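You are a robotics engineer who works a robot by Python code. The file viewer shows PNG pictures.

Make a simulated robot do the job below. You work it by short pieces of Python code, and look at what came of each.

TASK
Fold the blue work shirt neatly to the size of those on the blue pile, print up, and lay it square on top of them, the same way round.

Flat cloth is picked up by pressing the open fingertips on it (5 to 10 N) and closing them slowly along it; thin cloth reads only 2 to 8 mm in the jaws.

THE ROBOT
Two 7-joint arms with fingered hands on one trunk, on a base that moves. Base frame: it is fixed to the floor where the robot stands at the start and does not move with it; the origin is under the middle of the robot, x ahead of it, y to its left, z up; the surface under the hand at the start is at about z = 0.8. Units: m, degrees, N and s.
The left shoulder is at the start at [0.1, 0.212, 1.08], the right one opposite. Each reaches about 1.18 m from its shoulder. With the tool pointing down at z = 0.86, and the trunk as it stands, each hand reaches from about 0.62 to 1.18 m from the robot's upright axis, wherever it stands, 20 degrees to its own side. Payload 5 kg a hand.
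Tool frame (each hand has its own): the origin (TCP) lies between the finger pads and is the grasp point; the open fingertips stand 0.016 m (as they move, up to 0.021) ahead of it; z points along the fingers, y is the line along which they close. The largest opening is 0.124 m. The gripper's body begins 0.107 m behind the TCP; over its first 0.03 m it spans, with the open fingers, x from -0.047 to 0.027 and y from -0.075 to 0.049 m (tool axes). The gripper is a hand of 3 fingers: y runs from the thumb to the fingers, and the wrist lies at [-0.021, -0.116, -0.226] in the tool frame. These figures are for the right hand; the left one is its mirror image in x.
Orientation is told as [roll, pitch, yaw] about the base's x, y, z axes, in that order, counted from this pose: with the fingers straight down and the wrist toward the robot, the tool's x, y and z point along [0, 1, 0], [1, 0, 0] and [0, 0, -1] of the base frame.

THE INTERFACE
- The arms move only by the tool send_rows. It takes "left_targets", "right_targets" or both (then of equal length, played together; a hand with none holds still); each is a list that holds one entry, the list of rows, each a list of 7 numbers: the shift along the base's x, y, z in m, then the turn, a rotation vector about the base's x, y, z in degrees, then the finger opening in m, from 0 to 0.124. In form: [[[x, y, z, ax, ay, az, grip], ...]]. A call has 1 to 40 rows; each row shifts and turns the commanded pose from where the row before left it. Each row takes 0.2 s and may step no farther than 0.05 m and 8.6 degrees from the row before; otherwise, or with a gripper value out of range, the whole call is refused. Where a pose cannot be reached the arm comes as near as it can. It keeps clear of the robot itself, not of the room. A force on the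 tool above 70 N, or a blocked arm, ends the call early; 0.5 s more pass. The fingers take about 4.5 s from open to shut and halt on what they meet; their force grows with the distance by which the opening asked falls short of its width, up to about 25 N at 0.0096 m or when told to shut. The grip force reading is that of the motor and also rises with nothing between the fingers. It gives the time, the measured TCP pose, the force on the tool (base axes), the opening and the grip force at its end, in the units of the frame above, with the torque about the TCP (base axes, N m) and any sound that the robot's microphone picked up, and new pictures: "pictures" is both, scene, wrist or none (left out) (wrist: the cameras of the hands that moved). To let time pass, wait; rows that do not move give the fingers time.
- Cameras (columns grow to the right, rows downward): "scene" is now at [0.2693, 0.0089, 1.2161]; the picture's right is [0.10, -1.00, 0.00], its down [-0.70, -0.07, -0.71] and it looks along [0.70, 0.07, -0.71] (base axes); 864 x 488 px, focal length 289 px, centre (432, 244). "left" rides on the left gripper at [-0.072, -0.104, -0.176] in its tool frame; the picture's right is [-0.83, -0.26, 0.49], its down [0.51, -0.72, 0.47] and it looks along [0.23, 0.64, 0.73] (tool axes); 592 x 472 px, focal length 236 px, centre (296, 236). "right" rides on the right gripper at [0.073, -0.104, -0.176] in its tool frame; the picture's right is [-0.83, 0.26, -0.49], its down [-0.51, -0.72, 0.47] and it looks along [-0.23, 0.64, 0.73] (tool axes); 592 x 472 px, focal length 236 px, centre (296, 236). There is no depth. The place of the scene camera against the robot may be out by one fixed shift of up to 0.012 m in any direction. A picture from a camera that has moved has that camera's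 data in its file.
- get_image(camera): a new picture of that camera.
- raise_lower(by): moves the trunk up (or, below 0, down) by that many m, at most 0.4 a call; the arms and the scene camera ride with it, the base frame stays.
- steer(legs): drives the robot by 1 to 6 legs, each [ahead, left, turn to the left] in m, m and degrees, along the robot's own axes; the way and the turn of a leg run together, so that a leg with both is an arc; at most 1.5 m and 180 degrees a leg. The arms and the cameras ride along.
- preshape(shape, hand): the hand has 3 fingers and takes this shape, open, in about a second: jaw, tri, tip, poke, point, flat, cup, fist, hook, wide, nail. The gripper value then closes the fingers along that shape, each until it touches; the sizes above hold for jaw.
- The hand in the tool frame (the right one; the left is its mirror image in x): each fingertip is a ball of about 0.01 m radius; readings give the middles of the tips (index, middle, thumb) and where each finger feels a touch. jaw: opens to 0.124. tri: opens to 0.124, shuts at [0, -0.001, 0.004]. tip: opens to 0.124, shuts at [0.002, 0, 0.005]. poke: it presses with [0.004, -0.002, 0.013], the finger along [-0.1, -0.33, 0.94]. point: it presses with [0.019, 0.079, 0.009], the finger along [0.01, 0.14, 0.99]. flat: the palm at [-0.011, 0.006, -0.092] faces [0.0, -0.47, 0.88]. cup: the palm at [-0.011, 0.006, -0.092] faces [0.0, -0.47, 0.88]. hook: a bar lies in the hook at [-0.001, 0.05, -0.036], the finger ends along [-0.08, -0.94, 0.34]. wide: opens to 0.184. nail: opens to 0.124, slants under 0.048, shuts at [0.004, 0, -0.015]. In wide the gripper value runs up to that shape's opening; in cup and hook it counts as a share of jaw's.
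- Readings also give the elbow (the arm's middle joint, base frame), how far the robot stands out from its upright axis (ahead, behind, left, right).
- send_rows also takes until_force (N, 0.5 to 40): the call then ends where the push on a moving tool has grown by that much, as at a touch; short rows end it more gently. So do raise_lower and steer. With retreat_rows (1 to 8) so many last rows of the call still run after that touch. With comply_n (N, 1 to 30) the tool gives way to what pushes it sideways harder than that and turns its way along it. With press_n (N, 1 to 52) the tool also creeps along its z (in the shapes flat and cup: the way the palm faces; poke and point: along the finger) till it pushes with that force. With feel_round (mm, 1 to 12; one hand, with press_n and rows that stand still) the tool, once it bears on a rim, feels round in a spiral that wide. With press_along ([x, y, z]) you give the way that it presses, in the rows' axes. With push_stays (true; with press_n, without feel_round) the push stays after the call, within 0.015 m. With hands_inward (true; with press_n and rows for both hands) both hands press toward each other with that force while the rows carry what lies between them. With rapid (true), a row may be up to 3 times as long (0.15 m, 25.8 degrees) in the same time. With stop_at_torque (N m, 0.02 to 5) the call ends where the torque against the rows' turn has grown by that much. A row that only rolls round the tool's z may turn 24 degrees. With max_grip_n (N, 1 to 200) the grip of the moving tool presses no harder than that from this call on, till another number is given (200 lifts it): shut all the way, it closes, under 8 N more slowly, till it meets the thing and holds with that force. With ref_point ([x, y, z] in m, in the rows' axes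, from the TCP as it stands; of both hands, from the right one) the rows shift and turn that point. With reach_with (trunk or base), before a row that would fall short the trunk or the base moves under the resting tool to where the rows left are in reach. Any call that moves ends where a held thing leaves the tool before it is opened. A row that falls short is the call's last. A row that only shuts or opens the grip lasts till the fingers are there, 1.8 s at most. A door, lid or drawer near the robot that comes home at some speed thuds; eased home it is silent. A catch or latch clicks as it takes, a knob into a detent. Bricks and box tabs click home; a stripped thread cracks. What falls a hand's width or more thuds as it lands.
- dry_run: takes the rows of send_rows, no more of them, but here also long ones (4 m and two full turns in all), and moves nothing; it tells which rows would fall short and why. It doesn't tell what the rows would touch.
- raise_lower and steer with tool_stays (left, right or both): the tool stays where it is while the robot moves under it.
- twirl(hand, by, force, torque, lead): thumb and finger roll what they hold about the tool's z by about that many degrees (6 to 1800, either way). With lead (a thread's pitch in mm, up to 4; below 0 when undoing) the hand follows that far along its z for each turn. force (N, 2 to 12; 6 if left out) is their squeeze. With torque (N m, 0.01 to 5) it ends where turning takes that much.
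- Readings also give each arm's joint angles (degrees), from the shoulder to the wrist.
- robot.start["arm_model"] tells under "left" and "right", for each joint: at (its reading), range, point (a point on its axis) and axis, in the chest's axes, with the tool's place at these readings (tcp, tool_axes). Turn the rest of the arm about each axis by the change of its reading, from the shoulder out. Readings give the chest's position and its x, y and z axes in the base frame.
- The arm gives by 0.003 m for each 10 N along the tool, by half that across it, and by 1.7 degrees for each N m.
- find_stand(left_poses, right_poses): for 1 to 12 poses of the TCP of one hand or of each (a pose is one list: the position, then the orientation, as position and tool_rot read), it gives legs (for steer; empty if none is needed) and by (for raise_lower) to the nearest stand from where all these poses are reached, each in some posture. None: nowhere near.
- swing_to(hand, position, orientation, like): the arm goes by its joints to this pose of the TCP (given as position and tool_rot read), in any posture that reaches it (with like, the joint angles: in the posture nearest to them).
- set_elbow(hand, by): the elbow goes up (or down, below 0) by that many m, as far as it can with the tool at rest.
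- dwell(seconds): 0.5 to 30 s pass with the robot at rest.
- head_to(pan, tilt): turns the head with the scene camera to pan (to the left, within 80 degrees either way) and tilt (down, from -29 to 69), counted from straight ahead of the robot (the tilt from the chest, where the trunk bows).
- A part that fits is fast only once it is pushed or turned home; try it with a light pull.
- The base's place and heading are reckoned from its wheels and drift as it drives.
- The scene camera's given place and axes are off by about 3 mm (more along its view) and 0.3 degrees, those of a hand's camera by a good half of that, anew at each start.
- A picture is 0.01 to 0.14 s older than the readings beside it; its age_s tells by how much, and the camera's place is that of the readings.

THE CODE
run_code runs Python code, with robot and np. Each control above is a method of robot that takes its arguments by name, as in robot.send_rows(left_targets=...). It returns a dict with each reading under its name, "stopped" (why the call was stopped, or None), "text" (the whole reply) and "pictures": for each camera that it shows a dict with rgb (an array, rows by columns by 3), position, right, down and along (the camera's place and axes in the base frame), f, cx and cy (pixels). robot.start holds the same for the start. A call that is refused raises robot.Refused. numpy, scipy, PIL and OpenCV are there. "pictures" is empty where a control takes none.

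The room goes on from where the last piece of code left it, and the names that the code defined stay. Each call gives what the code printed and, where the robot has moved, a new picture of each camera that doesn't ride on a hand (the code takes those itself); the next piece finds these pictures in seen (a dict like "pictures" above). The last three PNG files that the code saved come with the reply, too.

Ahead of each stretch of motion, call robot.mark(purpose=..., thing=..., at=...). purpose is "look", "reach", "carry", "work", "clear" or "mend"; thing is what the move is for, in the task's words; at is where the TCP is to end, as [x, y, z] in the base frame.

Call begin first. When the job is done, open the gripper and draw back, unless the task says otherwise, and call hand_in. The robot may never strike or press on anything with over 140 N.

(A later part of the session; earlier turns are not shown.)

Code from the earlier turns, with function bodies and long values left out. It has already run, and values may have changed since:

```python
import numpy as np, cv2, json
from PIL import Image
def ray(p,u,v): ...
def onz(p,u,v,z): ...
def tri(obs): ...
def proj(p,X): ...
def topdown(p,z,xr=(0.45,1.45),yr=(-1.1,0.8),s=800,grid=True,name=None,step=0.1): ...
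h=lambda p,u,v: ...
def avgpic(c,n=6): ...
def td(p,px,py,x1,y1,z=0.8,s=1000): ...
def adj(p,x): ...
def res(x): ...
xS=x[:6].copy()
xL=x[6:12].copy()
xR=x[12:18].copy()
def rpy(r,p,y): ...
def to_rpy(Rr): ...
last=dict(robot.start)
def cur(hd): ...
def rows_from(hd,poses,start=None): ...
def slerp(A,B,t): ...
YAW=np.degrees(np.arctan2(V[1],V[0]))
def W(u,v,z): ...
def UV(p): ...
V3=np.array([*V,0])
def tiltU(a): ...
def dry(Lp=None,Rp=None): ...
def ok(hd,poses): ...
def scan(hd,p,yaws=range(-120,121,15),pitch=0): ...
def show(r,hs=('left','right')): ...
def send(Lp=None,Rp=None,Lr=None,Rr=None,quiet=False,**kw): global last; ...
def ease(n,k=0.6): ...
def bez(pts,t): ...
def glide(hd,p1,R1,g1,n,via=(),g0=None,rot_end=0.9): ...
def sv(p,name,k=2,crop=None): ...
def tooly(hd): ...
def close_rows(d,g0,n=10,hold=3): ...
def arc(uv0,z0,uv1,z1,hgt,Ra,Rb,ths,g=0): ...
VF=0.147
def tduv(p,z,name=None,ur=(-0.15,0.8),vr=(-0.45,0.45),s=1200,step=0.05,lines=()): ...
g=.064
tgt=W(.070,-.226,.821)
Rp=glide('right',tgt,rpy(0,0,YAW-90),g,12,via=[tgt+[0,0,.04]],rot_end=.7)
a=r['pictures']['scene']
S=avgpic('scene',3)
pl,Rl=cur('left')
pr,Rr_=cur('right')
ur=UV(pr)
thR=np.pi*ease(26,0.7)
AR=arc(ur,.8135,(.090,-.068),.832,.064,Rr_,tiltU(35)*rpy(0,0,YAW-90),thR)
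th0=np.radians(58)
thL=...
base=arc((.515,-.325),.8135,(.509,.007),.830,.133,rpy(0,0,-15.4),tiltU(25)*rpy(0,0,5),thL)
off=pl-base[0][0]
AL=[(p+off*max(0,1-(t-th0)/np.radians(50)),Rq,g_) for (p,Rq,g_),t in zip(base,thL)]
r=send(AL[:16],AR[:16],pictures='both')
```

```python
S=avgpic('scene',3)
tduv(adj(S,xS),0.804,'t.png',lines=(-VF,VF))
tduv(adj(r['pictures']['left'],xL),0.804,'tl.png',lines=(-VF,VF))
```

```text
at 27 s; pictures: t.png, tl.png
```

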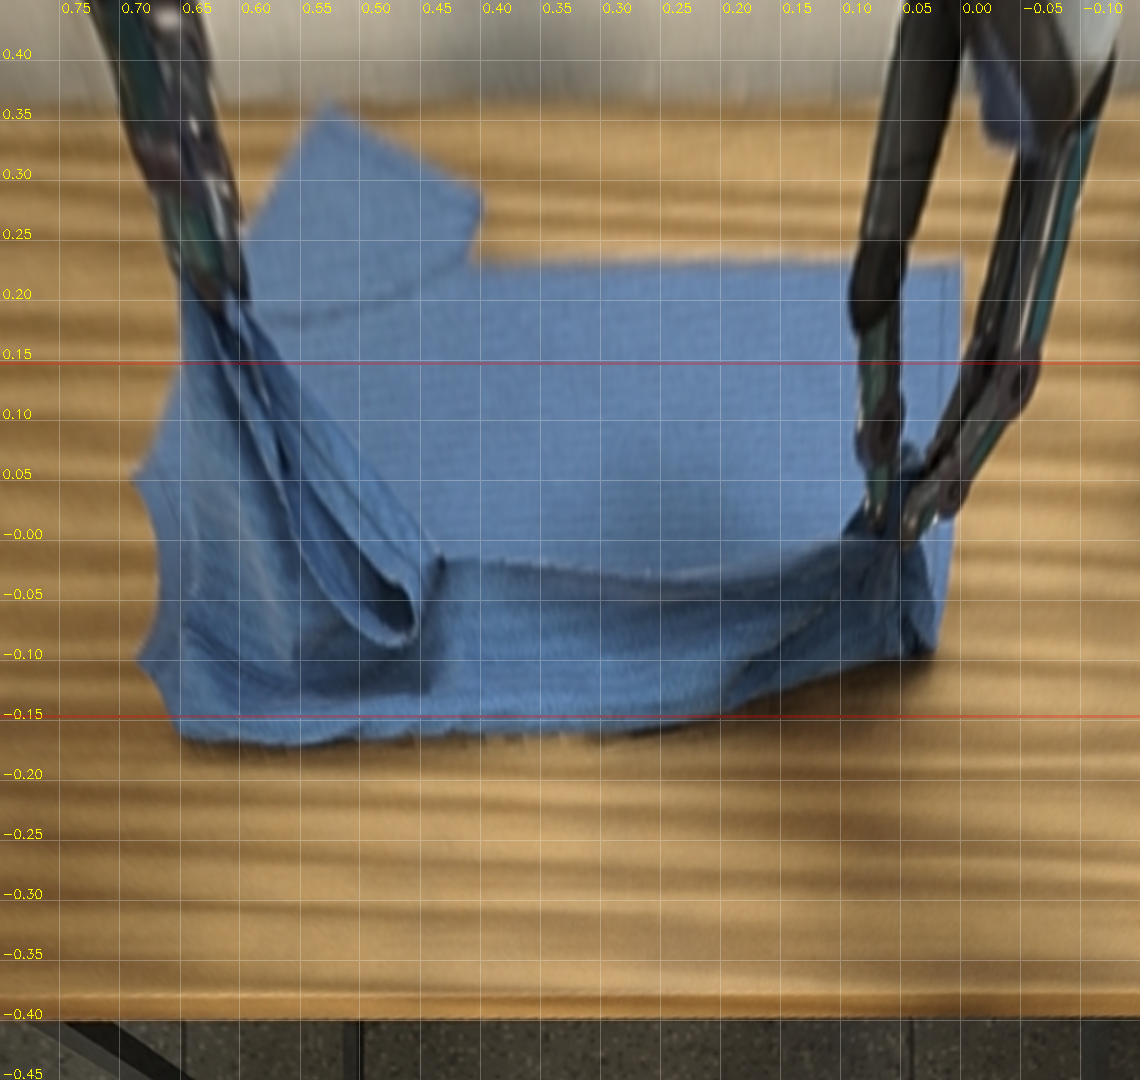

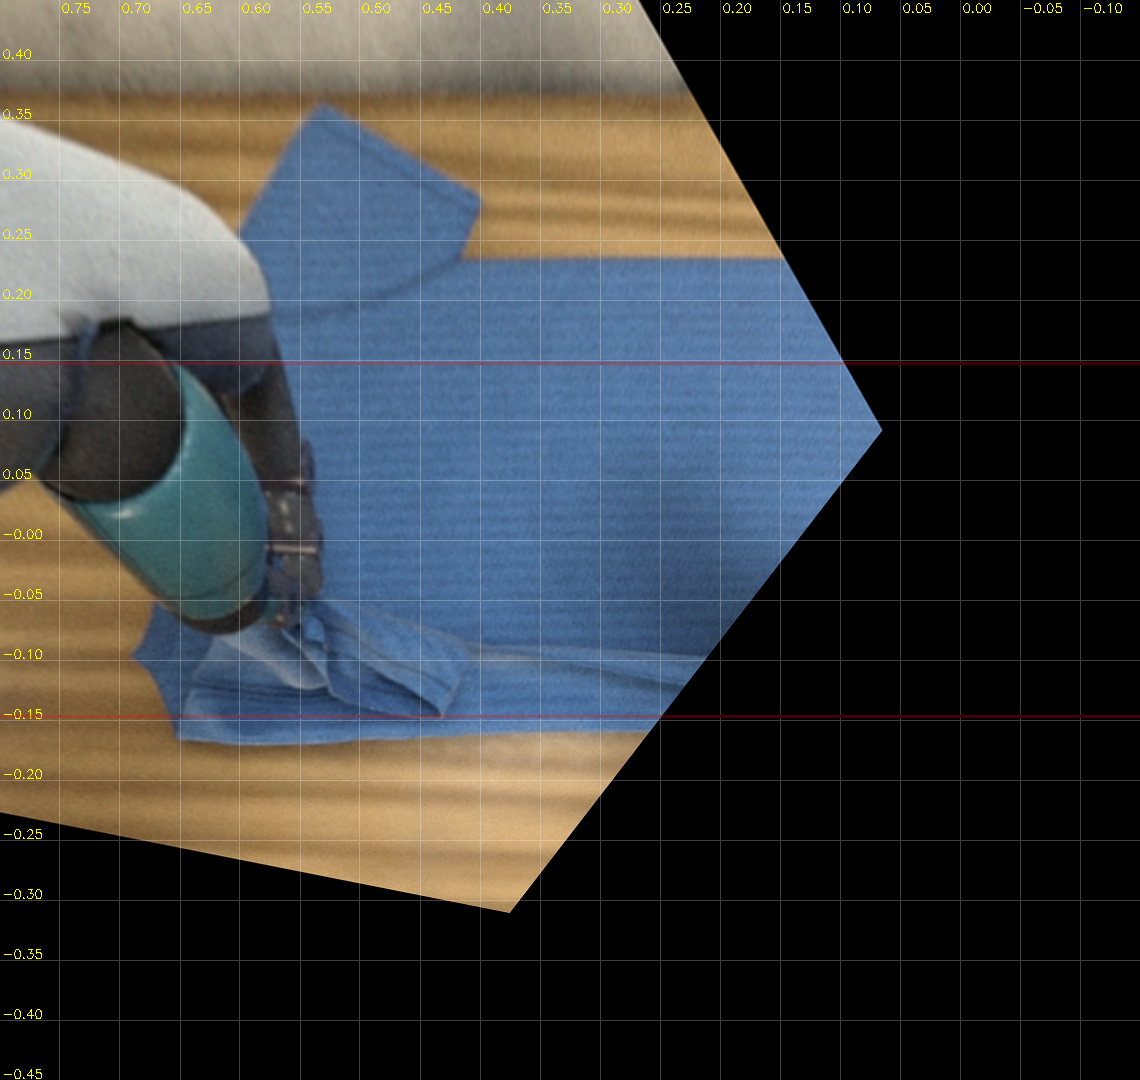

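```python
pl,Rl=cur('left');pr,Rr_=cur('right')
Lp=glide('left',W(.509,-.002,.831),tiltU(26)*rpy(0,0,4),0,10,via=[W(.510,-.015,.91)],rot_end=1)
Rp=glide('right',W(.085,-.092,.834),tiltU(33)*rpy(0,0,YAW-90),0,10,via=[W(.088,-.095,.865)],rot_end=1)
print(dry(Lp,Rp))
r=send(Lp,Rp,pictures='both')
tduv(adj(r['pictures']['scene'],xS),0.804,'t.png',lines=(-.16,))
sv(r['pictures']['scene'],'s.png',3.5,(250,80,680,300))
Image.fromarray(np.hstack([r['pictures'][c]['rgb'] for c in('left','right')])).resize((1776,708),Image.BICUBIC).save('lr.png')
```

```text
every row is in reach
left fingertips at the last pose, as now bent (base frame): [[0.99, 0.202, 0.824], [0.988, 0.226, 0.827], [0.978, 0.209, 0.834]]
right fingertips at the last pose, as now bent (base frame): [[0.873, -0.223, 0.826], [0.854, -0.22, 0.84], [0.871, -0.202, 0.833]]
t 29.9 stopped None
left [0.9825, 0.2093, 0.8323] uv [ 0.509  -0.0033] [3.6, 25.4, 4.6] F [2.6, 0.5, -1.1] open 0.0026 ff 25.1 tips [[-0.0086, 0.0083, 0.0038], [0.0163, 0.0082, 0.0027], [0.0009, -0.005, 0.0009]]
right [0.8684, -0.2086, 0.8333] uv [ 0.0852 -0.0928] [-33.2, -0.1, -93.1] F [-0.4, 0.6, -0.4] open 0.0083 ff 24.9 tips [[0.0087, 0.0131, 0.0043], [-0.0159, 0.0126, 0.0028], [0.0008, -0.0051, 0.0006]]
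at 30 s; pictures: scene, t.png, s.png, lr.png
```

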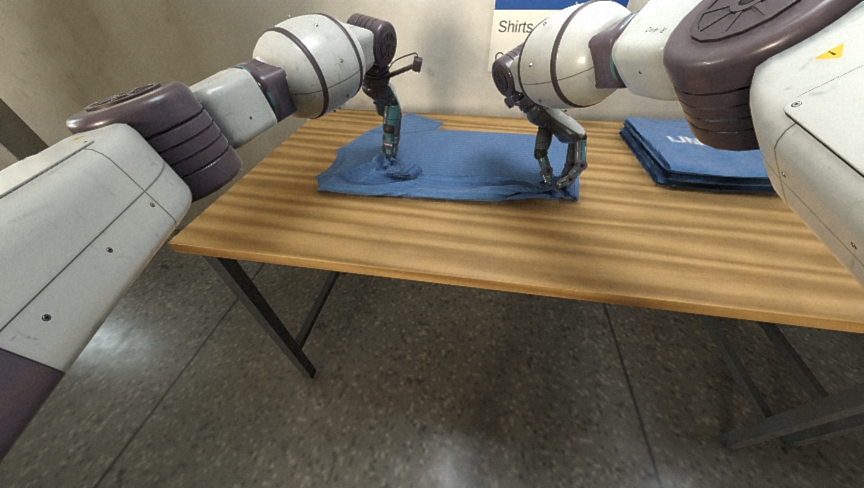

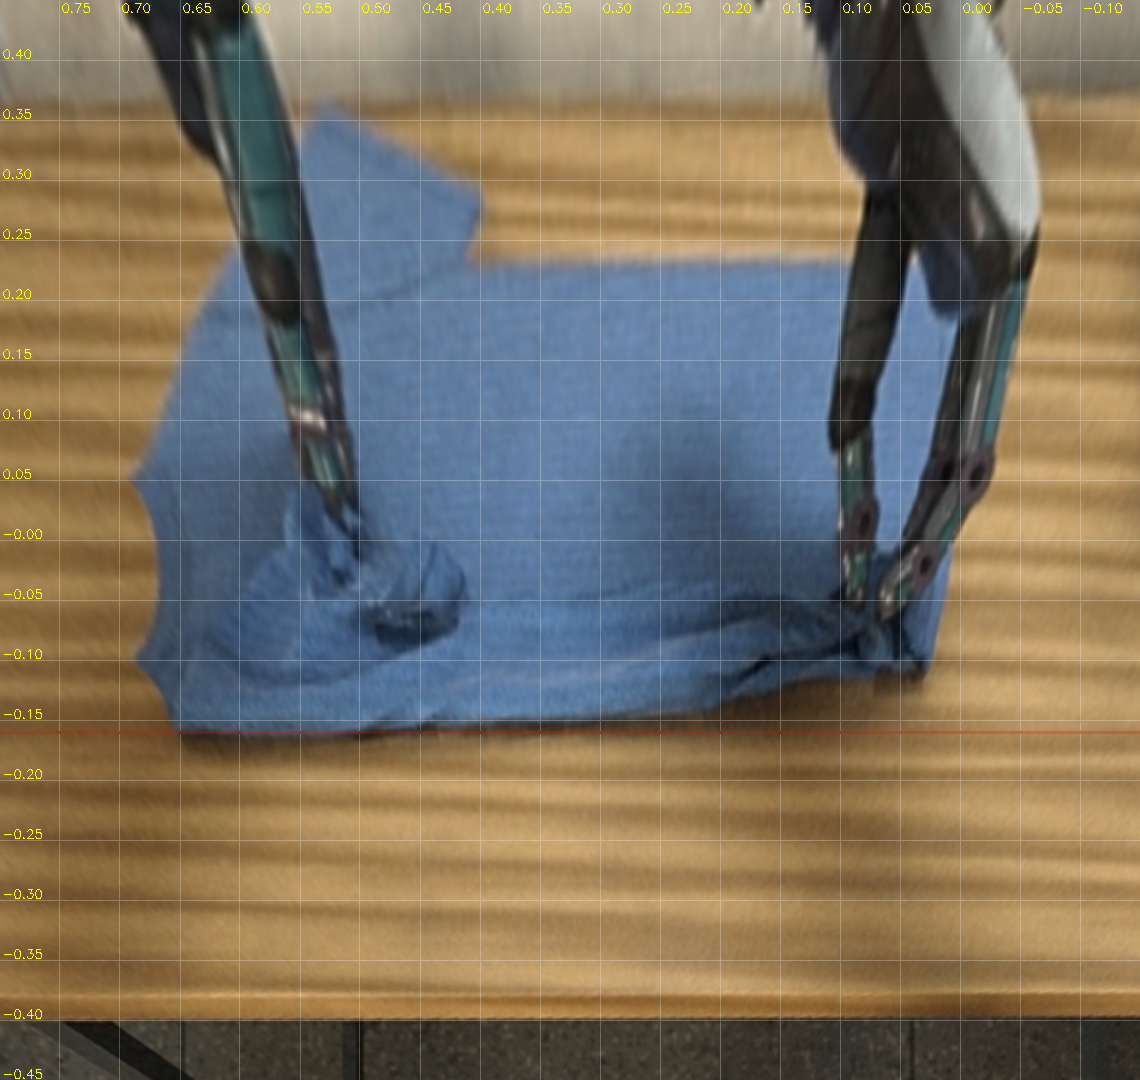

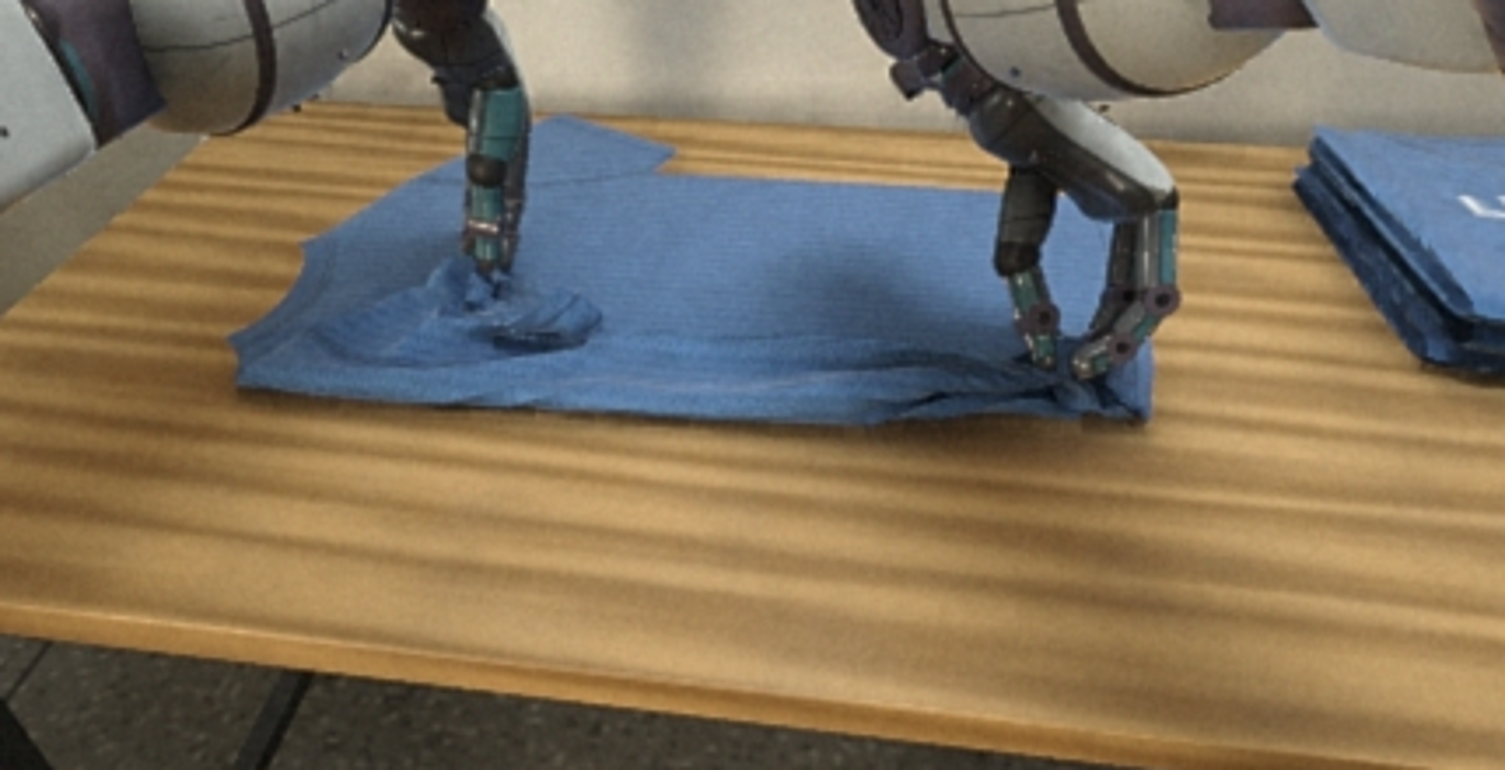

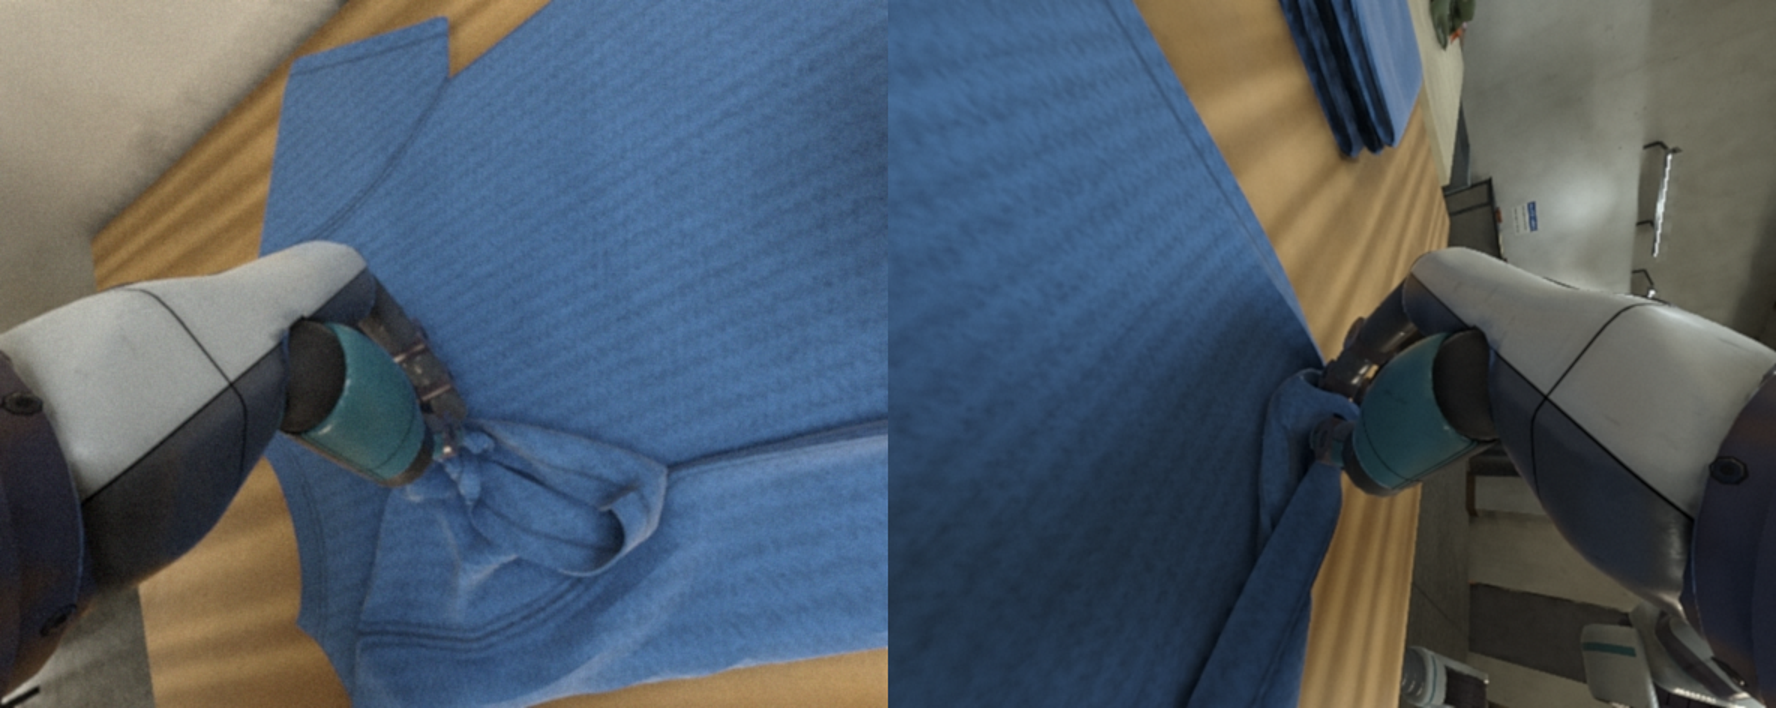

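```python
pl,Rl=cur('left');pr,Rr_=cur('right')
print(pl,pr,last['time_s'])
robot.mark(purpose='clear',thing='near flap of the blue work shirt',at=list(map(float,W(.51,.04,.93))))
def release(hd,p1,R1,g1,via,n0=5,n=10,d0=(0,0,0)):
    p0,Ra=cur(hd); d0=np.array(d0,float)
    out=[(p0+d0*(i+1)/n0,Ra,min(g1,.012+.006*(i+1))) for i in range(n0)]
    out+=[(bez([p0+d0,*via,p1],t),slerp(Ra,R1,max(0,(t-.15)/.85)),g1) for t in ease(n)]
    return out
Lp=release('left',W(.51,.05,.93),rpy(0,0,3),.05,[W(.509,.03,.87)],d0=V3*.012+[0,0,.008])
Rp=release('right',W(.07,-.04,.93),rpy(0,0,YAW-90),.05,[W(.085,-.07,.88)],d0=V3*.006+[0,0,.006])
print(dry(Lp,Rp))
r=send(Lp,Rp,pictures='both')
def look(r,lines=(),z=0.804):
    tduv(adj(r['pictures']['scene'],xS),z,'t.png',lines=lines)
    sv(r['pictures']['scene'],'s.png',3.5,(250,80,680,300))
    ps=[r['pictures'][c]['rgb'] if c in r['pictures'] else robot.get_image(camera=c)['pictures'][c]['rgb'] for c in('left','right')]
    Image.fromarray(np.hstack(ps)).resize((1776,708),Image.BICUBIC).save('lr.png')
look(r,(-.16,))
```

```text
[0.9825 0.2093 0.8323] [ 0.8684 -0.2086  0.8333] 29.9
every row is in reach
left fingertips at the last pose, as now bent (base frame): [[1.045, 0.2, 0.926], [1.043, 0.224, 0.927], [1.031, 0.207, 0.929]]
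right fingertips at the last pose, as now bent (base frame): [[0.928, -0.241, 0.926], [0.904, -0.238, 0.928], [0.922, -0.221, 0.93]]
t 34.0 stopped None
left [1.0354, 0.2074, 0.9304] uv [0.5102 0.0496] [-0.2, 0.5, 3.3] F [-0.2, 0.0, -0.3] open 0.0492 ff 0.0 tips [[-0.0085, 0.0342, 0.0048], [0.0158, 0.0356, 0.0053], [-0.0002, -0.036, 0.0035]]
right [0.9196, -0.2272, 0.9301] uv [ 0.0696 -0.0406] [-0.1, 0.1, -93.5] F [0.1, 0.0, 0.0] open 0.0498 ff 0.0 tips [[0.0085, 0.0335, 0.0058], [-0.0157, 0.0332, 0.0045], [-0.0002, -0.0361, 0.0033]]
at 34 s; pictures: scene, t.png, s.png, lr.png
```

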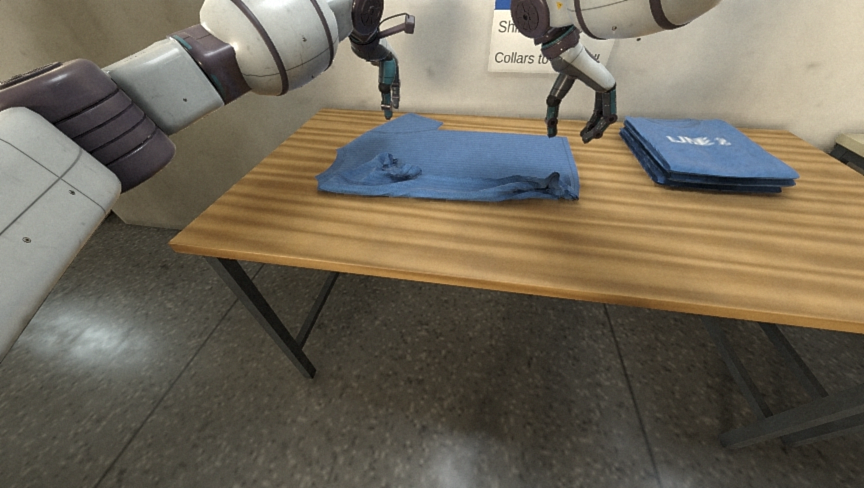

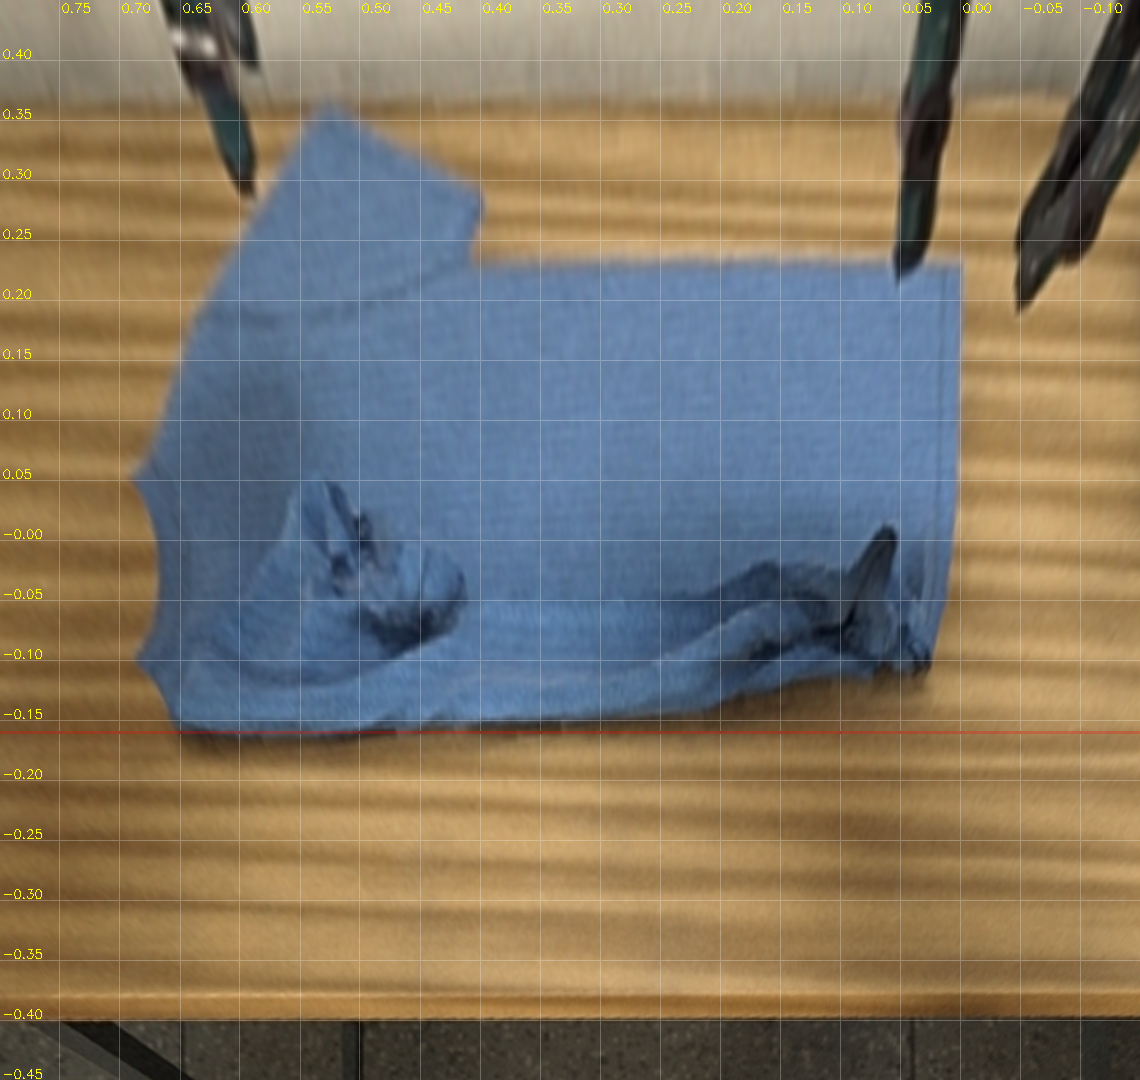

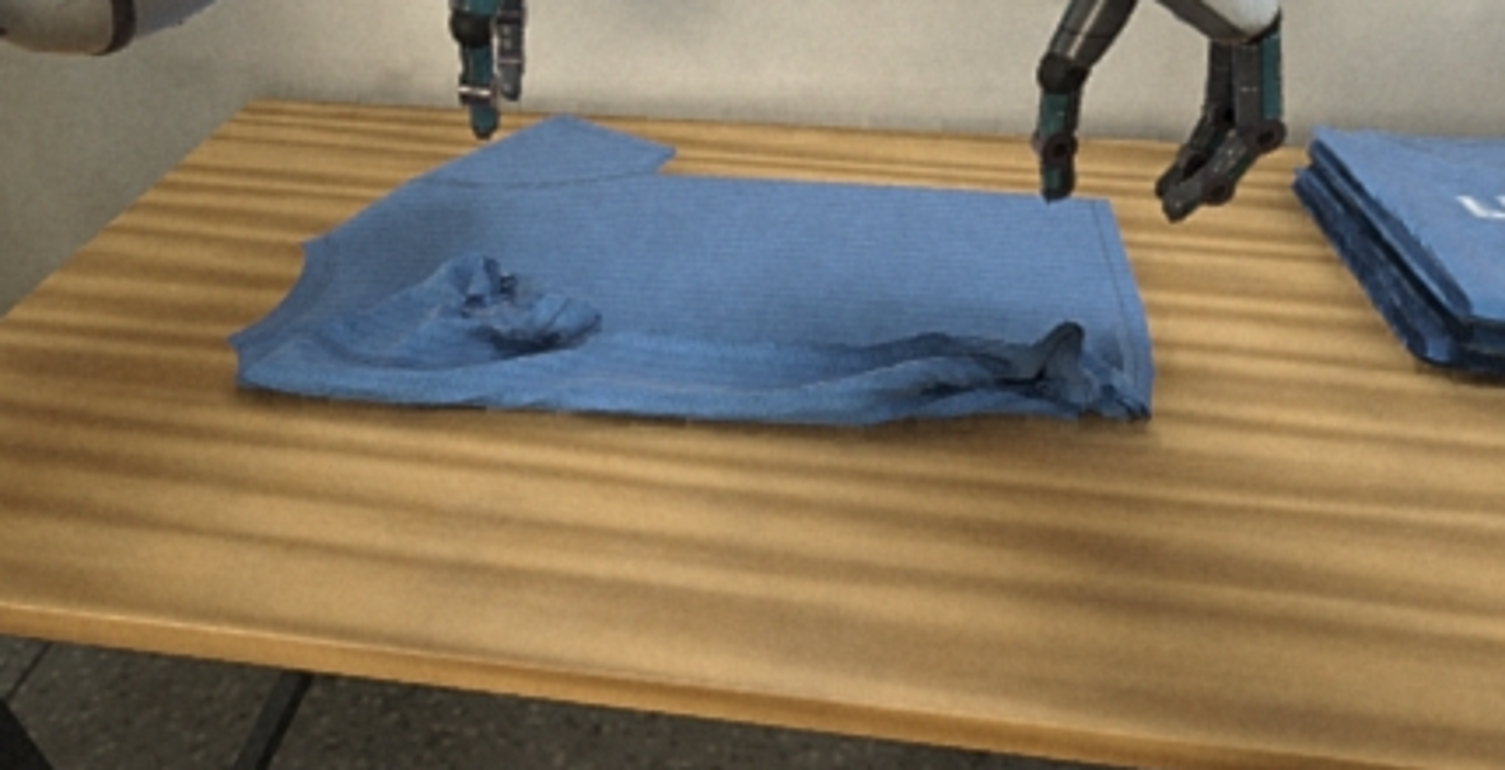

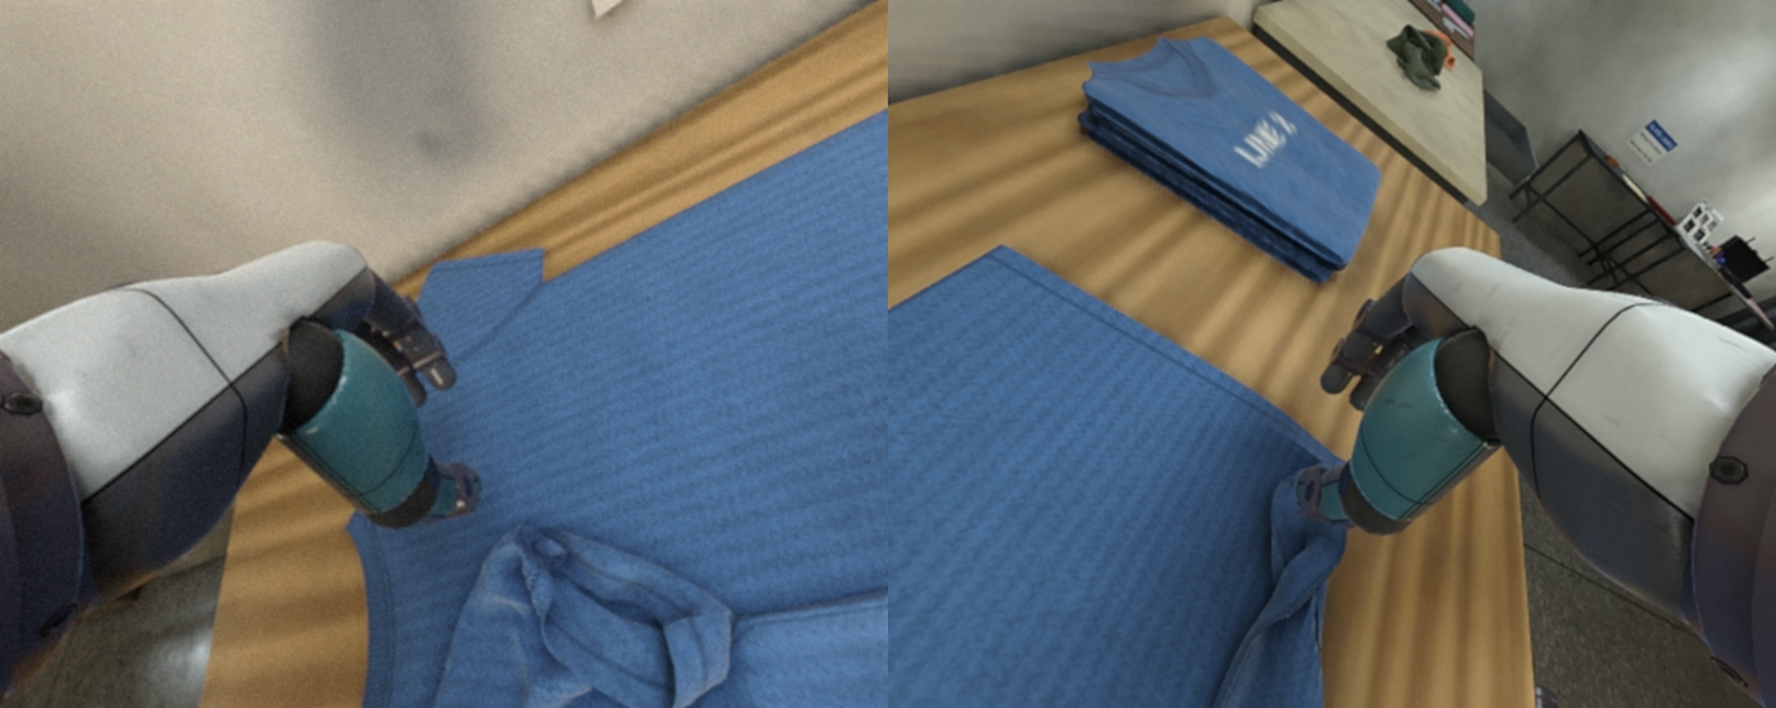

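```python
S=avgpic('scene',8);L=avgpic('left',4);R=avgpic('right',4)
def enh(a,k):
    a=cv2.resize(a,None,fx=k,fy=k,interpolation=cv2.INTER_CUBIC).astype(float)
    return np.clip((a/255)**0.8*255*1.15,0,255).astype(np.uint8)
Image.fromarray(enh(S['rgb'][150:215,450:595],11)).save('a.png')
Image.fromarray(enh(L['rgb'][320:472,260:540],5)).save('b.png')
Image.fromarray(enh(R['rgb'][260:472,170:380],5)).save('c.png')
S1,L2,R2=S,L,R
```

```text
at 34 s; pictures: a.png, b.png, c.png
```

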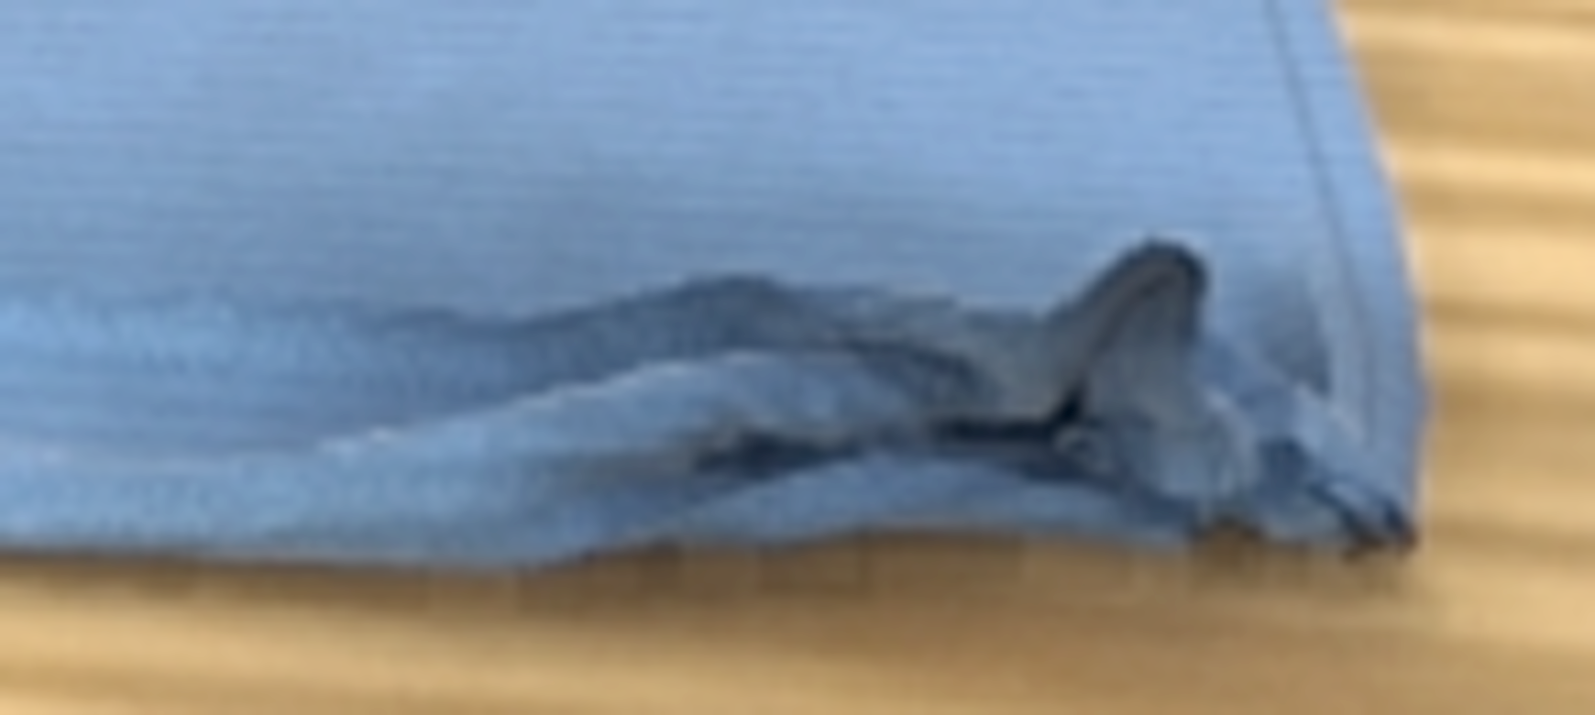

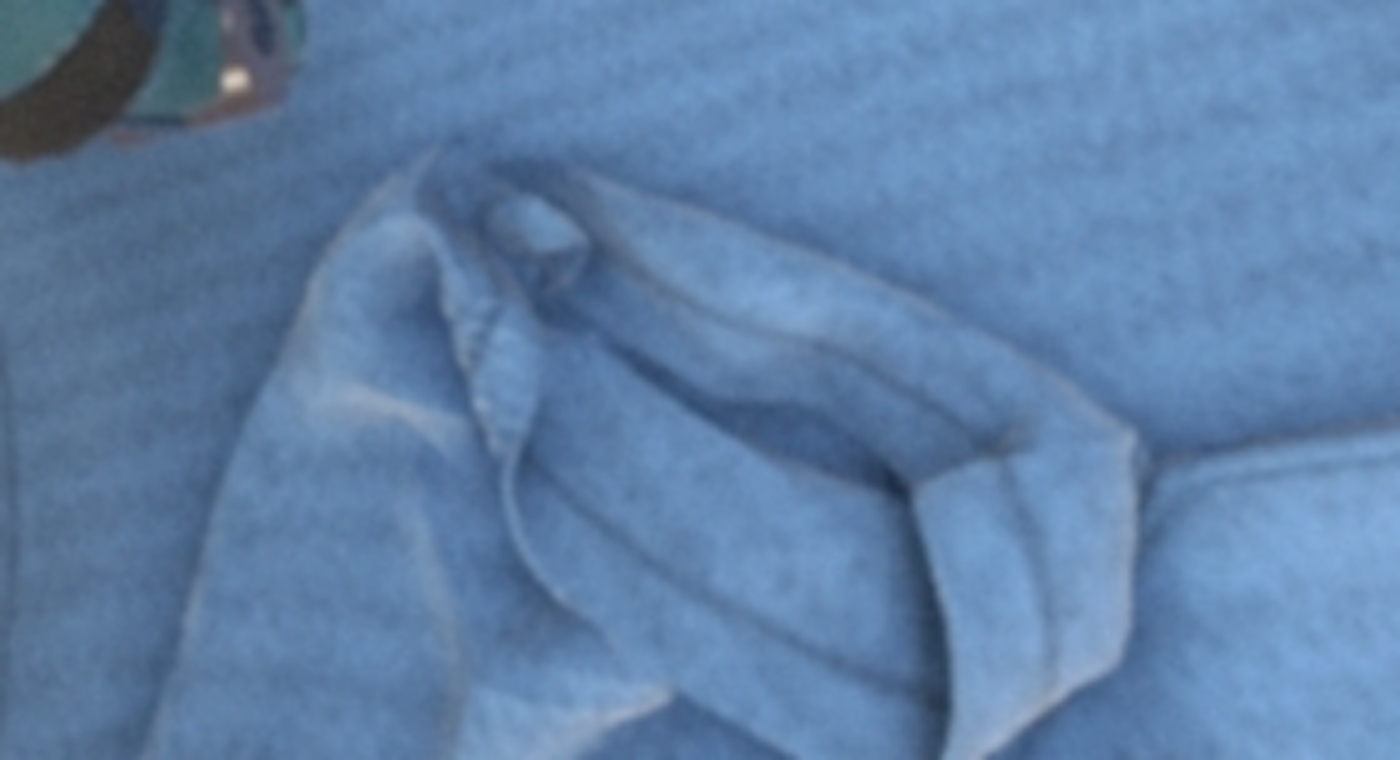

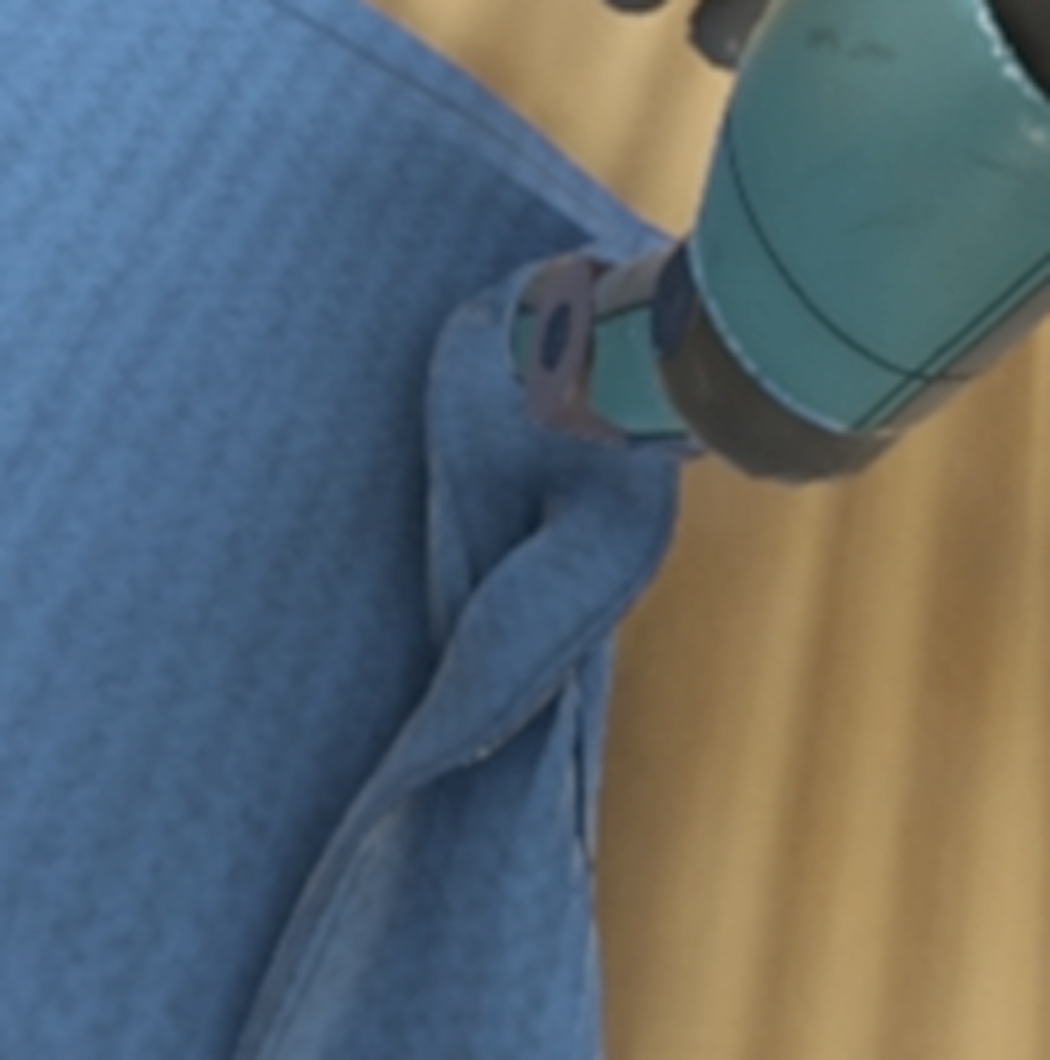

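```python
a=tduv(adj(L2,xL),0.815,ur=(0.36,0.66),vr=(-0.2,0.1),s=2500,step=0.02)
b=tduv(adj(S1,xS),0.815,ur=(0.36,0.66),vr=(-0.2,0.1),s=2500,step=0.02)
Image.fromarray(enh(np.hstack([a,b]),1)).save('a.png')
a=tduv(adj(R2,xR),0.825,ur=(-0.02,0.28),vr=(-0.25,0.05),s=2500,step=0.02)
b=tduv(adj(S1,xS),0.825,ur=(-0.02,0.28),vr=(-0.25,0.05),s=2500,step=0.02)
Image.fromarray(enh(np.hstack([a,b]),1)).save('b.png')
def T(*o):
    X,e=tri(o); return UV(X).round(3),round(X[2],3),e
print('tip',T((adj(L2,xL),362,412),(adj(S1,xS),*proj(adj(S1,xS),W(.518,-.03,.804)))))
```

```text
tip (array([ 0.513, -0.048]), np.float64(0.815), [0.0019, 0.0019])
at 34 s; pictures: a.png, b.png
```

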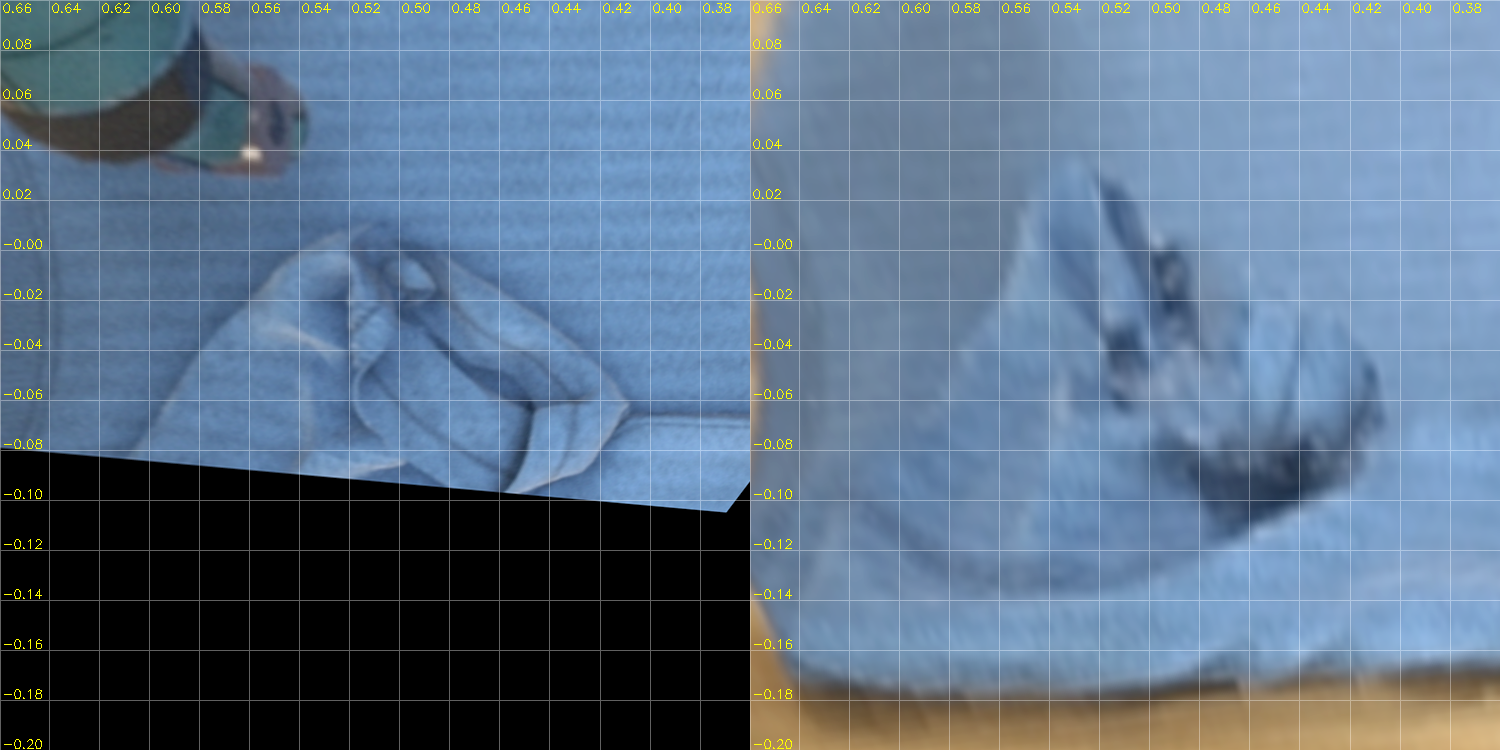

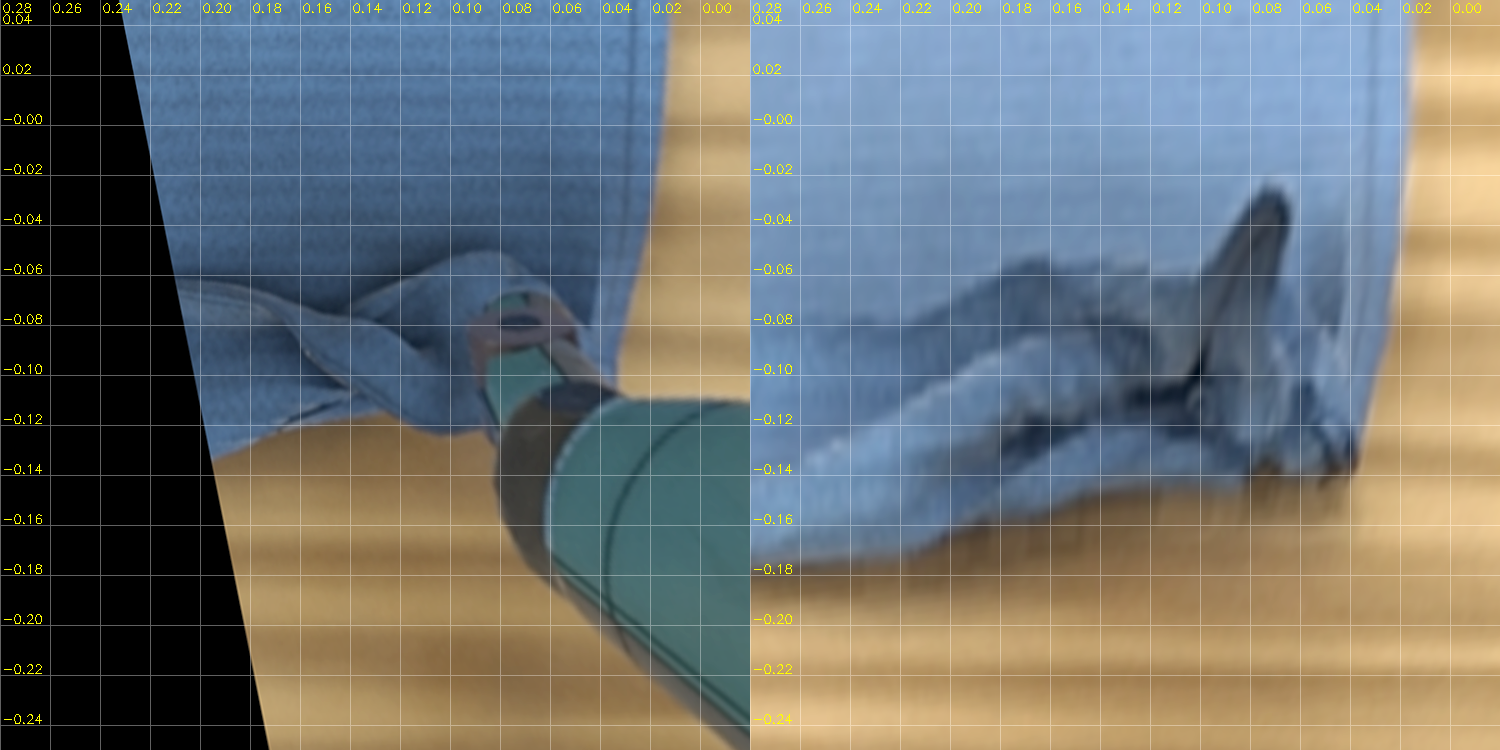

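```python
robot.mark(purpose='mend',thing='bunched hem corner and sleeve end of the blue work shirt',at=list(map(float,W(.065,-.135,.89))))
Rp=glide('right',W(.065,-.135,.89),rpy(0,0,0),.04,14,via=[W(.065,-.12,.93)],rot_end=1)
Lp=glide('left',W(.485,-.075,.885),rpy(0,0,-20),.05,14,via=[W(.49,-.05,.92)],rot_end=1)
print(dry(Lp,Rp))
r=send(Lp,Rp)
S2=avgpic('scene',4);L3=avgpic('left',4);R3=avgpic('right',4)
Image.fromarray(enh(R3['rgb'][170:400,110:360],5)).save('a.png')
Image.fromarray(enh(L3['rgb'][200:400,230:450],5)).save('b.png')
sv(L3,'c.png')
```

```text
every row is in reach
left fingertips at the last pose, as now bent (base frame): [[0.94, 0.169, 0.88], [0.948, 0.193, 0.88], [0.876, 0.202, 0.882]]
right fingertips at the last pose, as now bent (base frame): [[0.86, -0.218, 0.886], [0.86, -0.242, 0.886], [0.79, -0.226, 0.888]]
t 37.3 stopped None
left [0.9103, 0.1902, 0.885] uv [ 0.4858 -0.0743] [0.0, -0.2, -20.0] F [0.0, 0.4, -0.5] open 0.0492 ff 0.1 tips [[-0.0085, 0.0342, 0.0048], [0.0158, 0.0356, 0.0053], [-0.0002, -0.036, 0.0035]]
right [0.8261, -0.2262, 0.8907] uv [ 0.0651 -0.134 ] [-0.3, 0.2, 0.0] F [-0.1, 0.2, 0.1] open 0.0409 ff 0.1 tips [[0.0081, 0.0286, 0.005], [-0.0158, 0.0307, 0.0044], [0.0002, -0.0314, 0.0037]]
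at 37 s; pictures: scene, a.png, b.png, c.png
```

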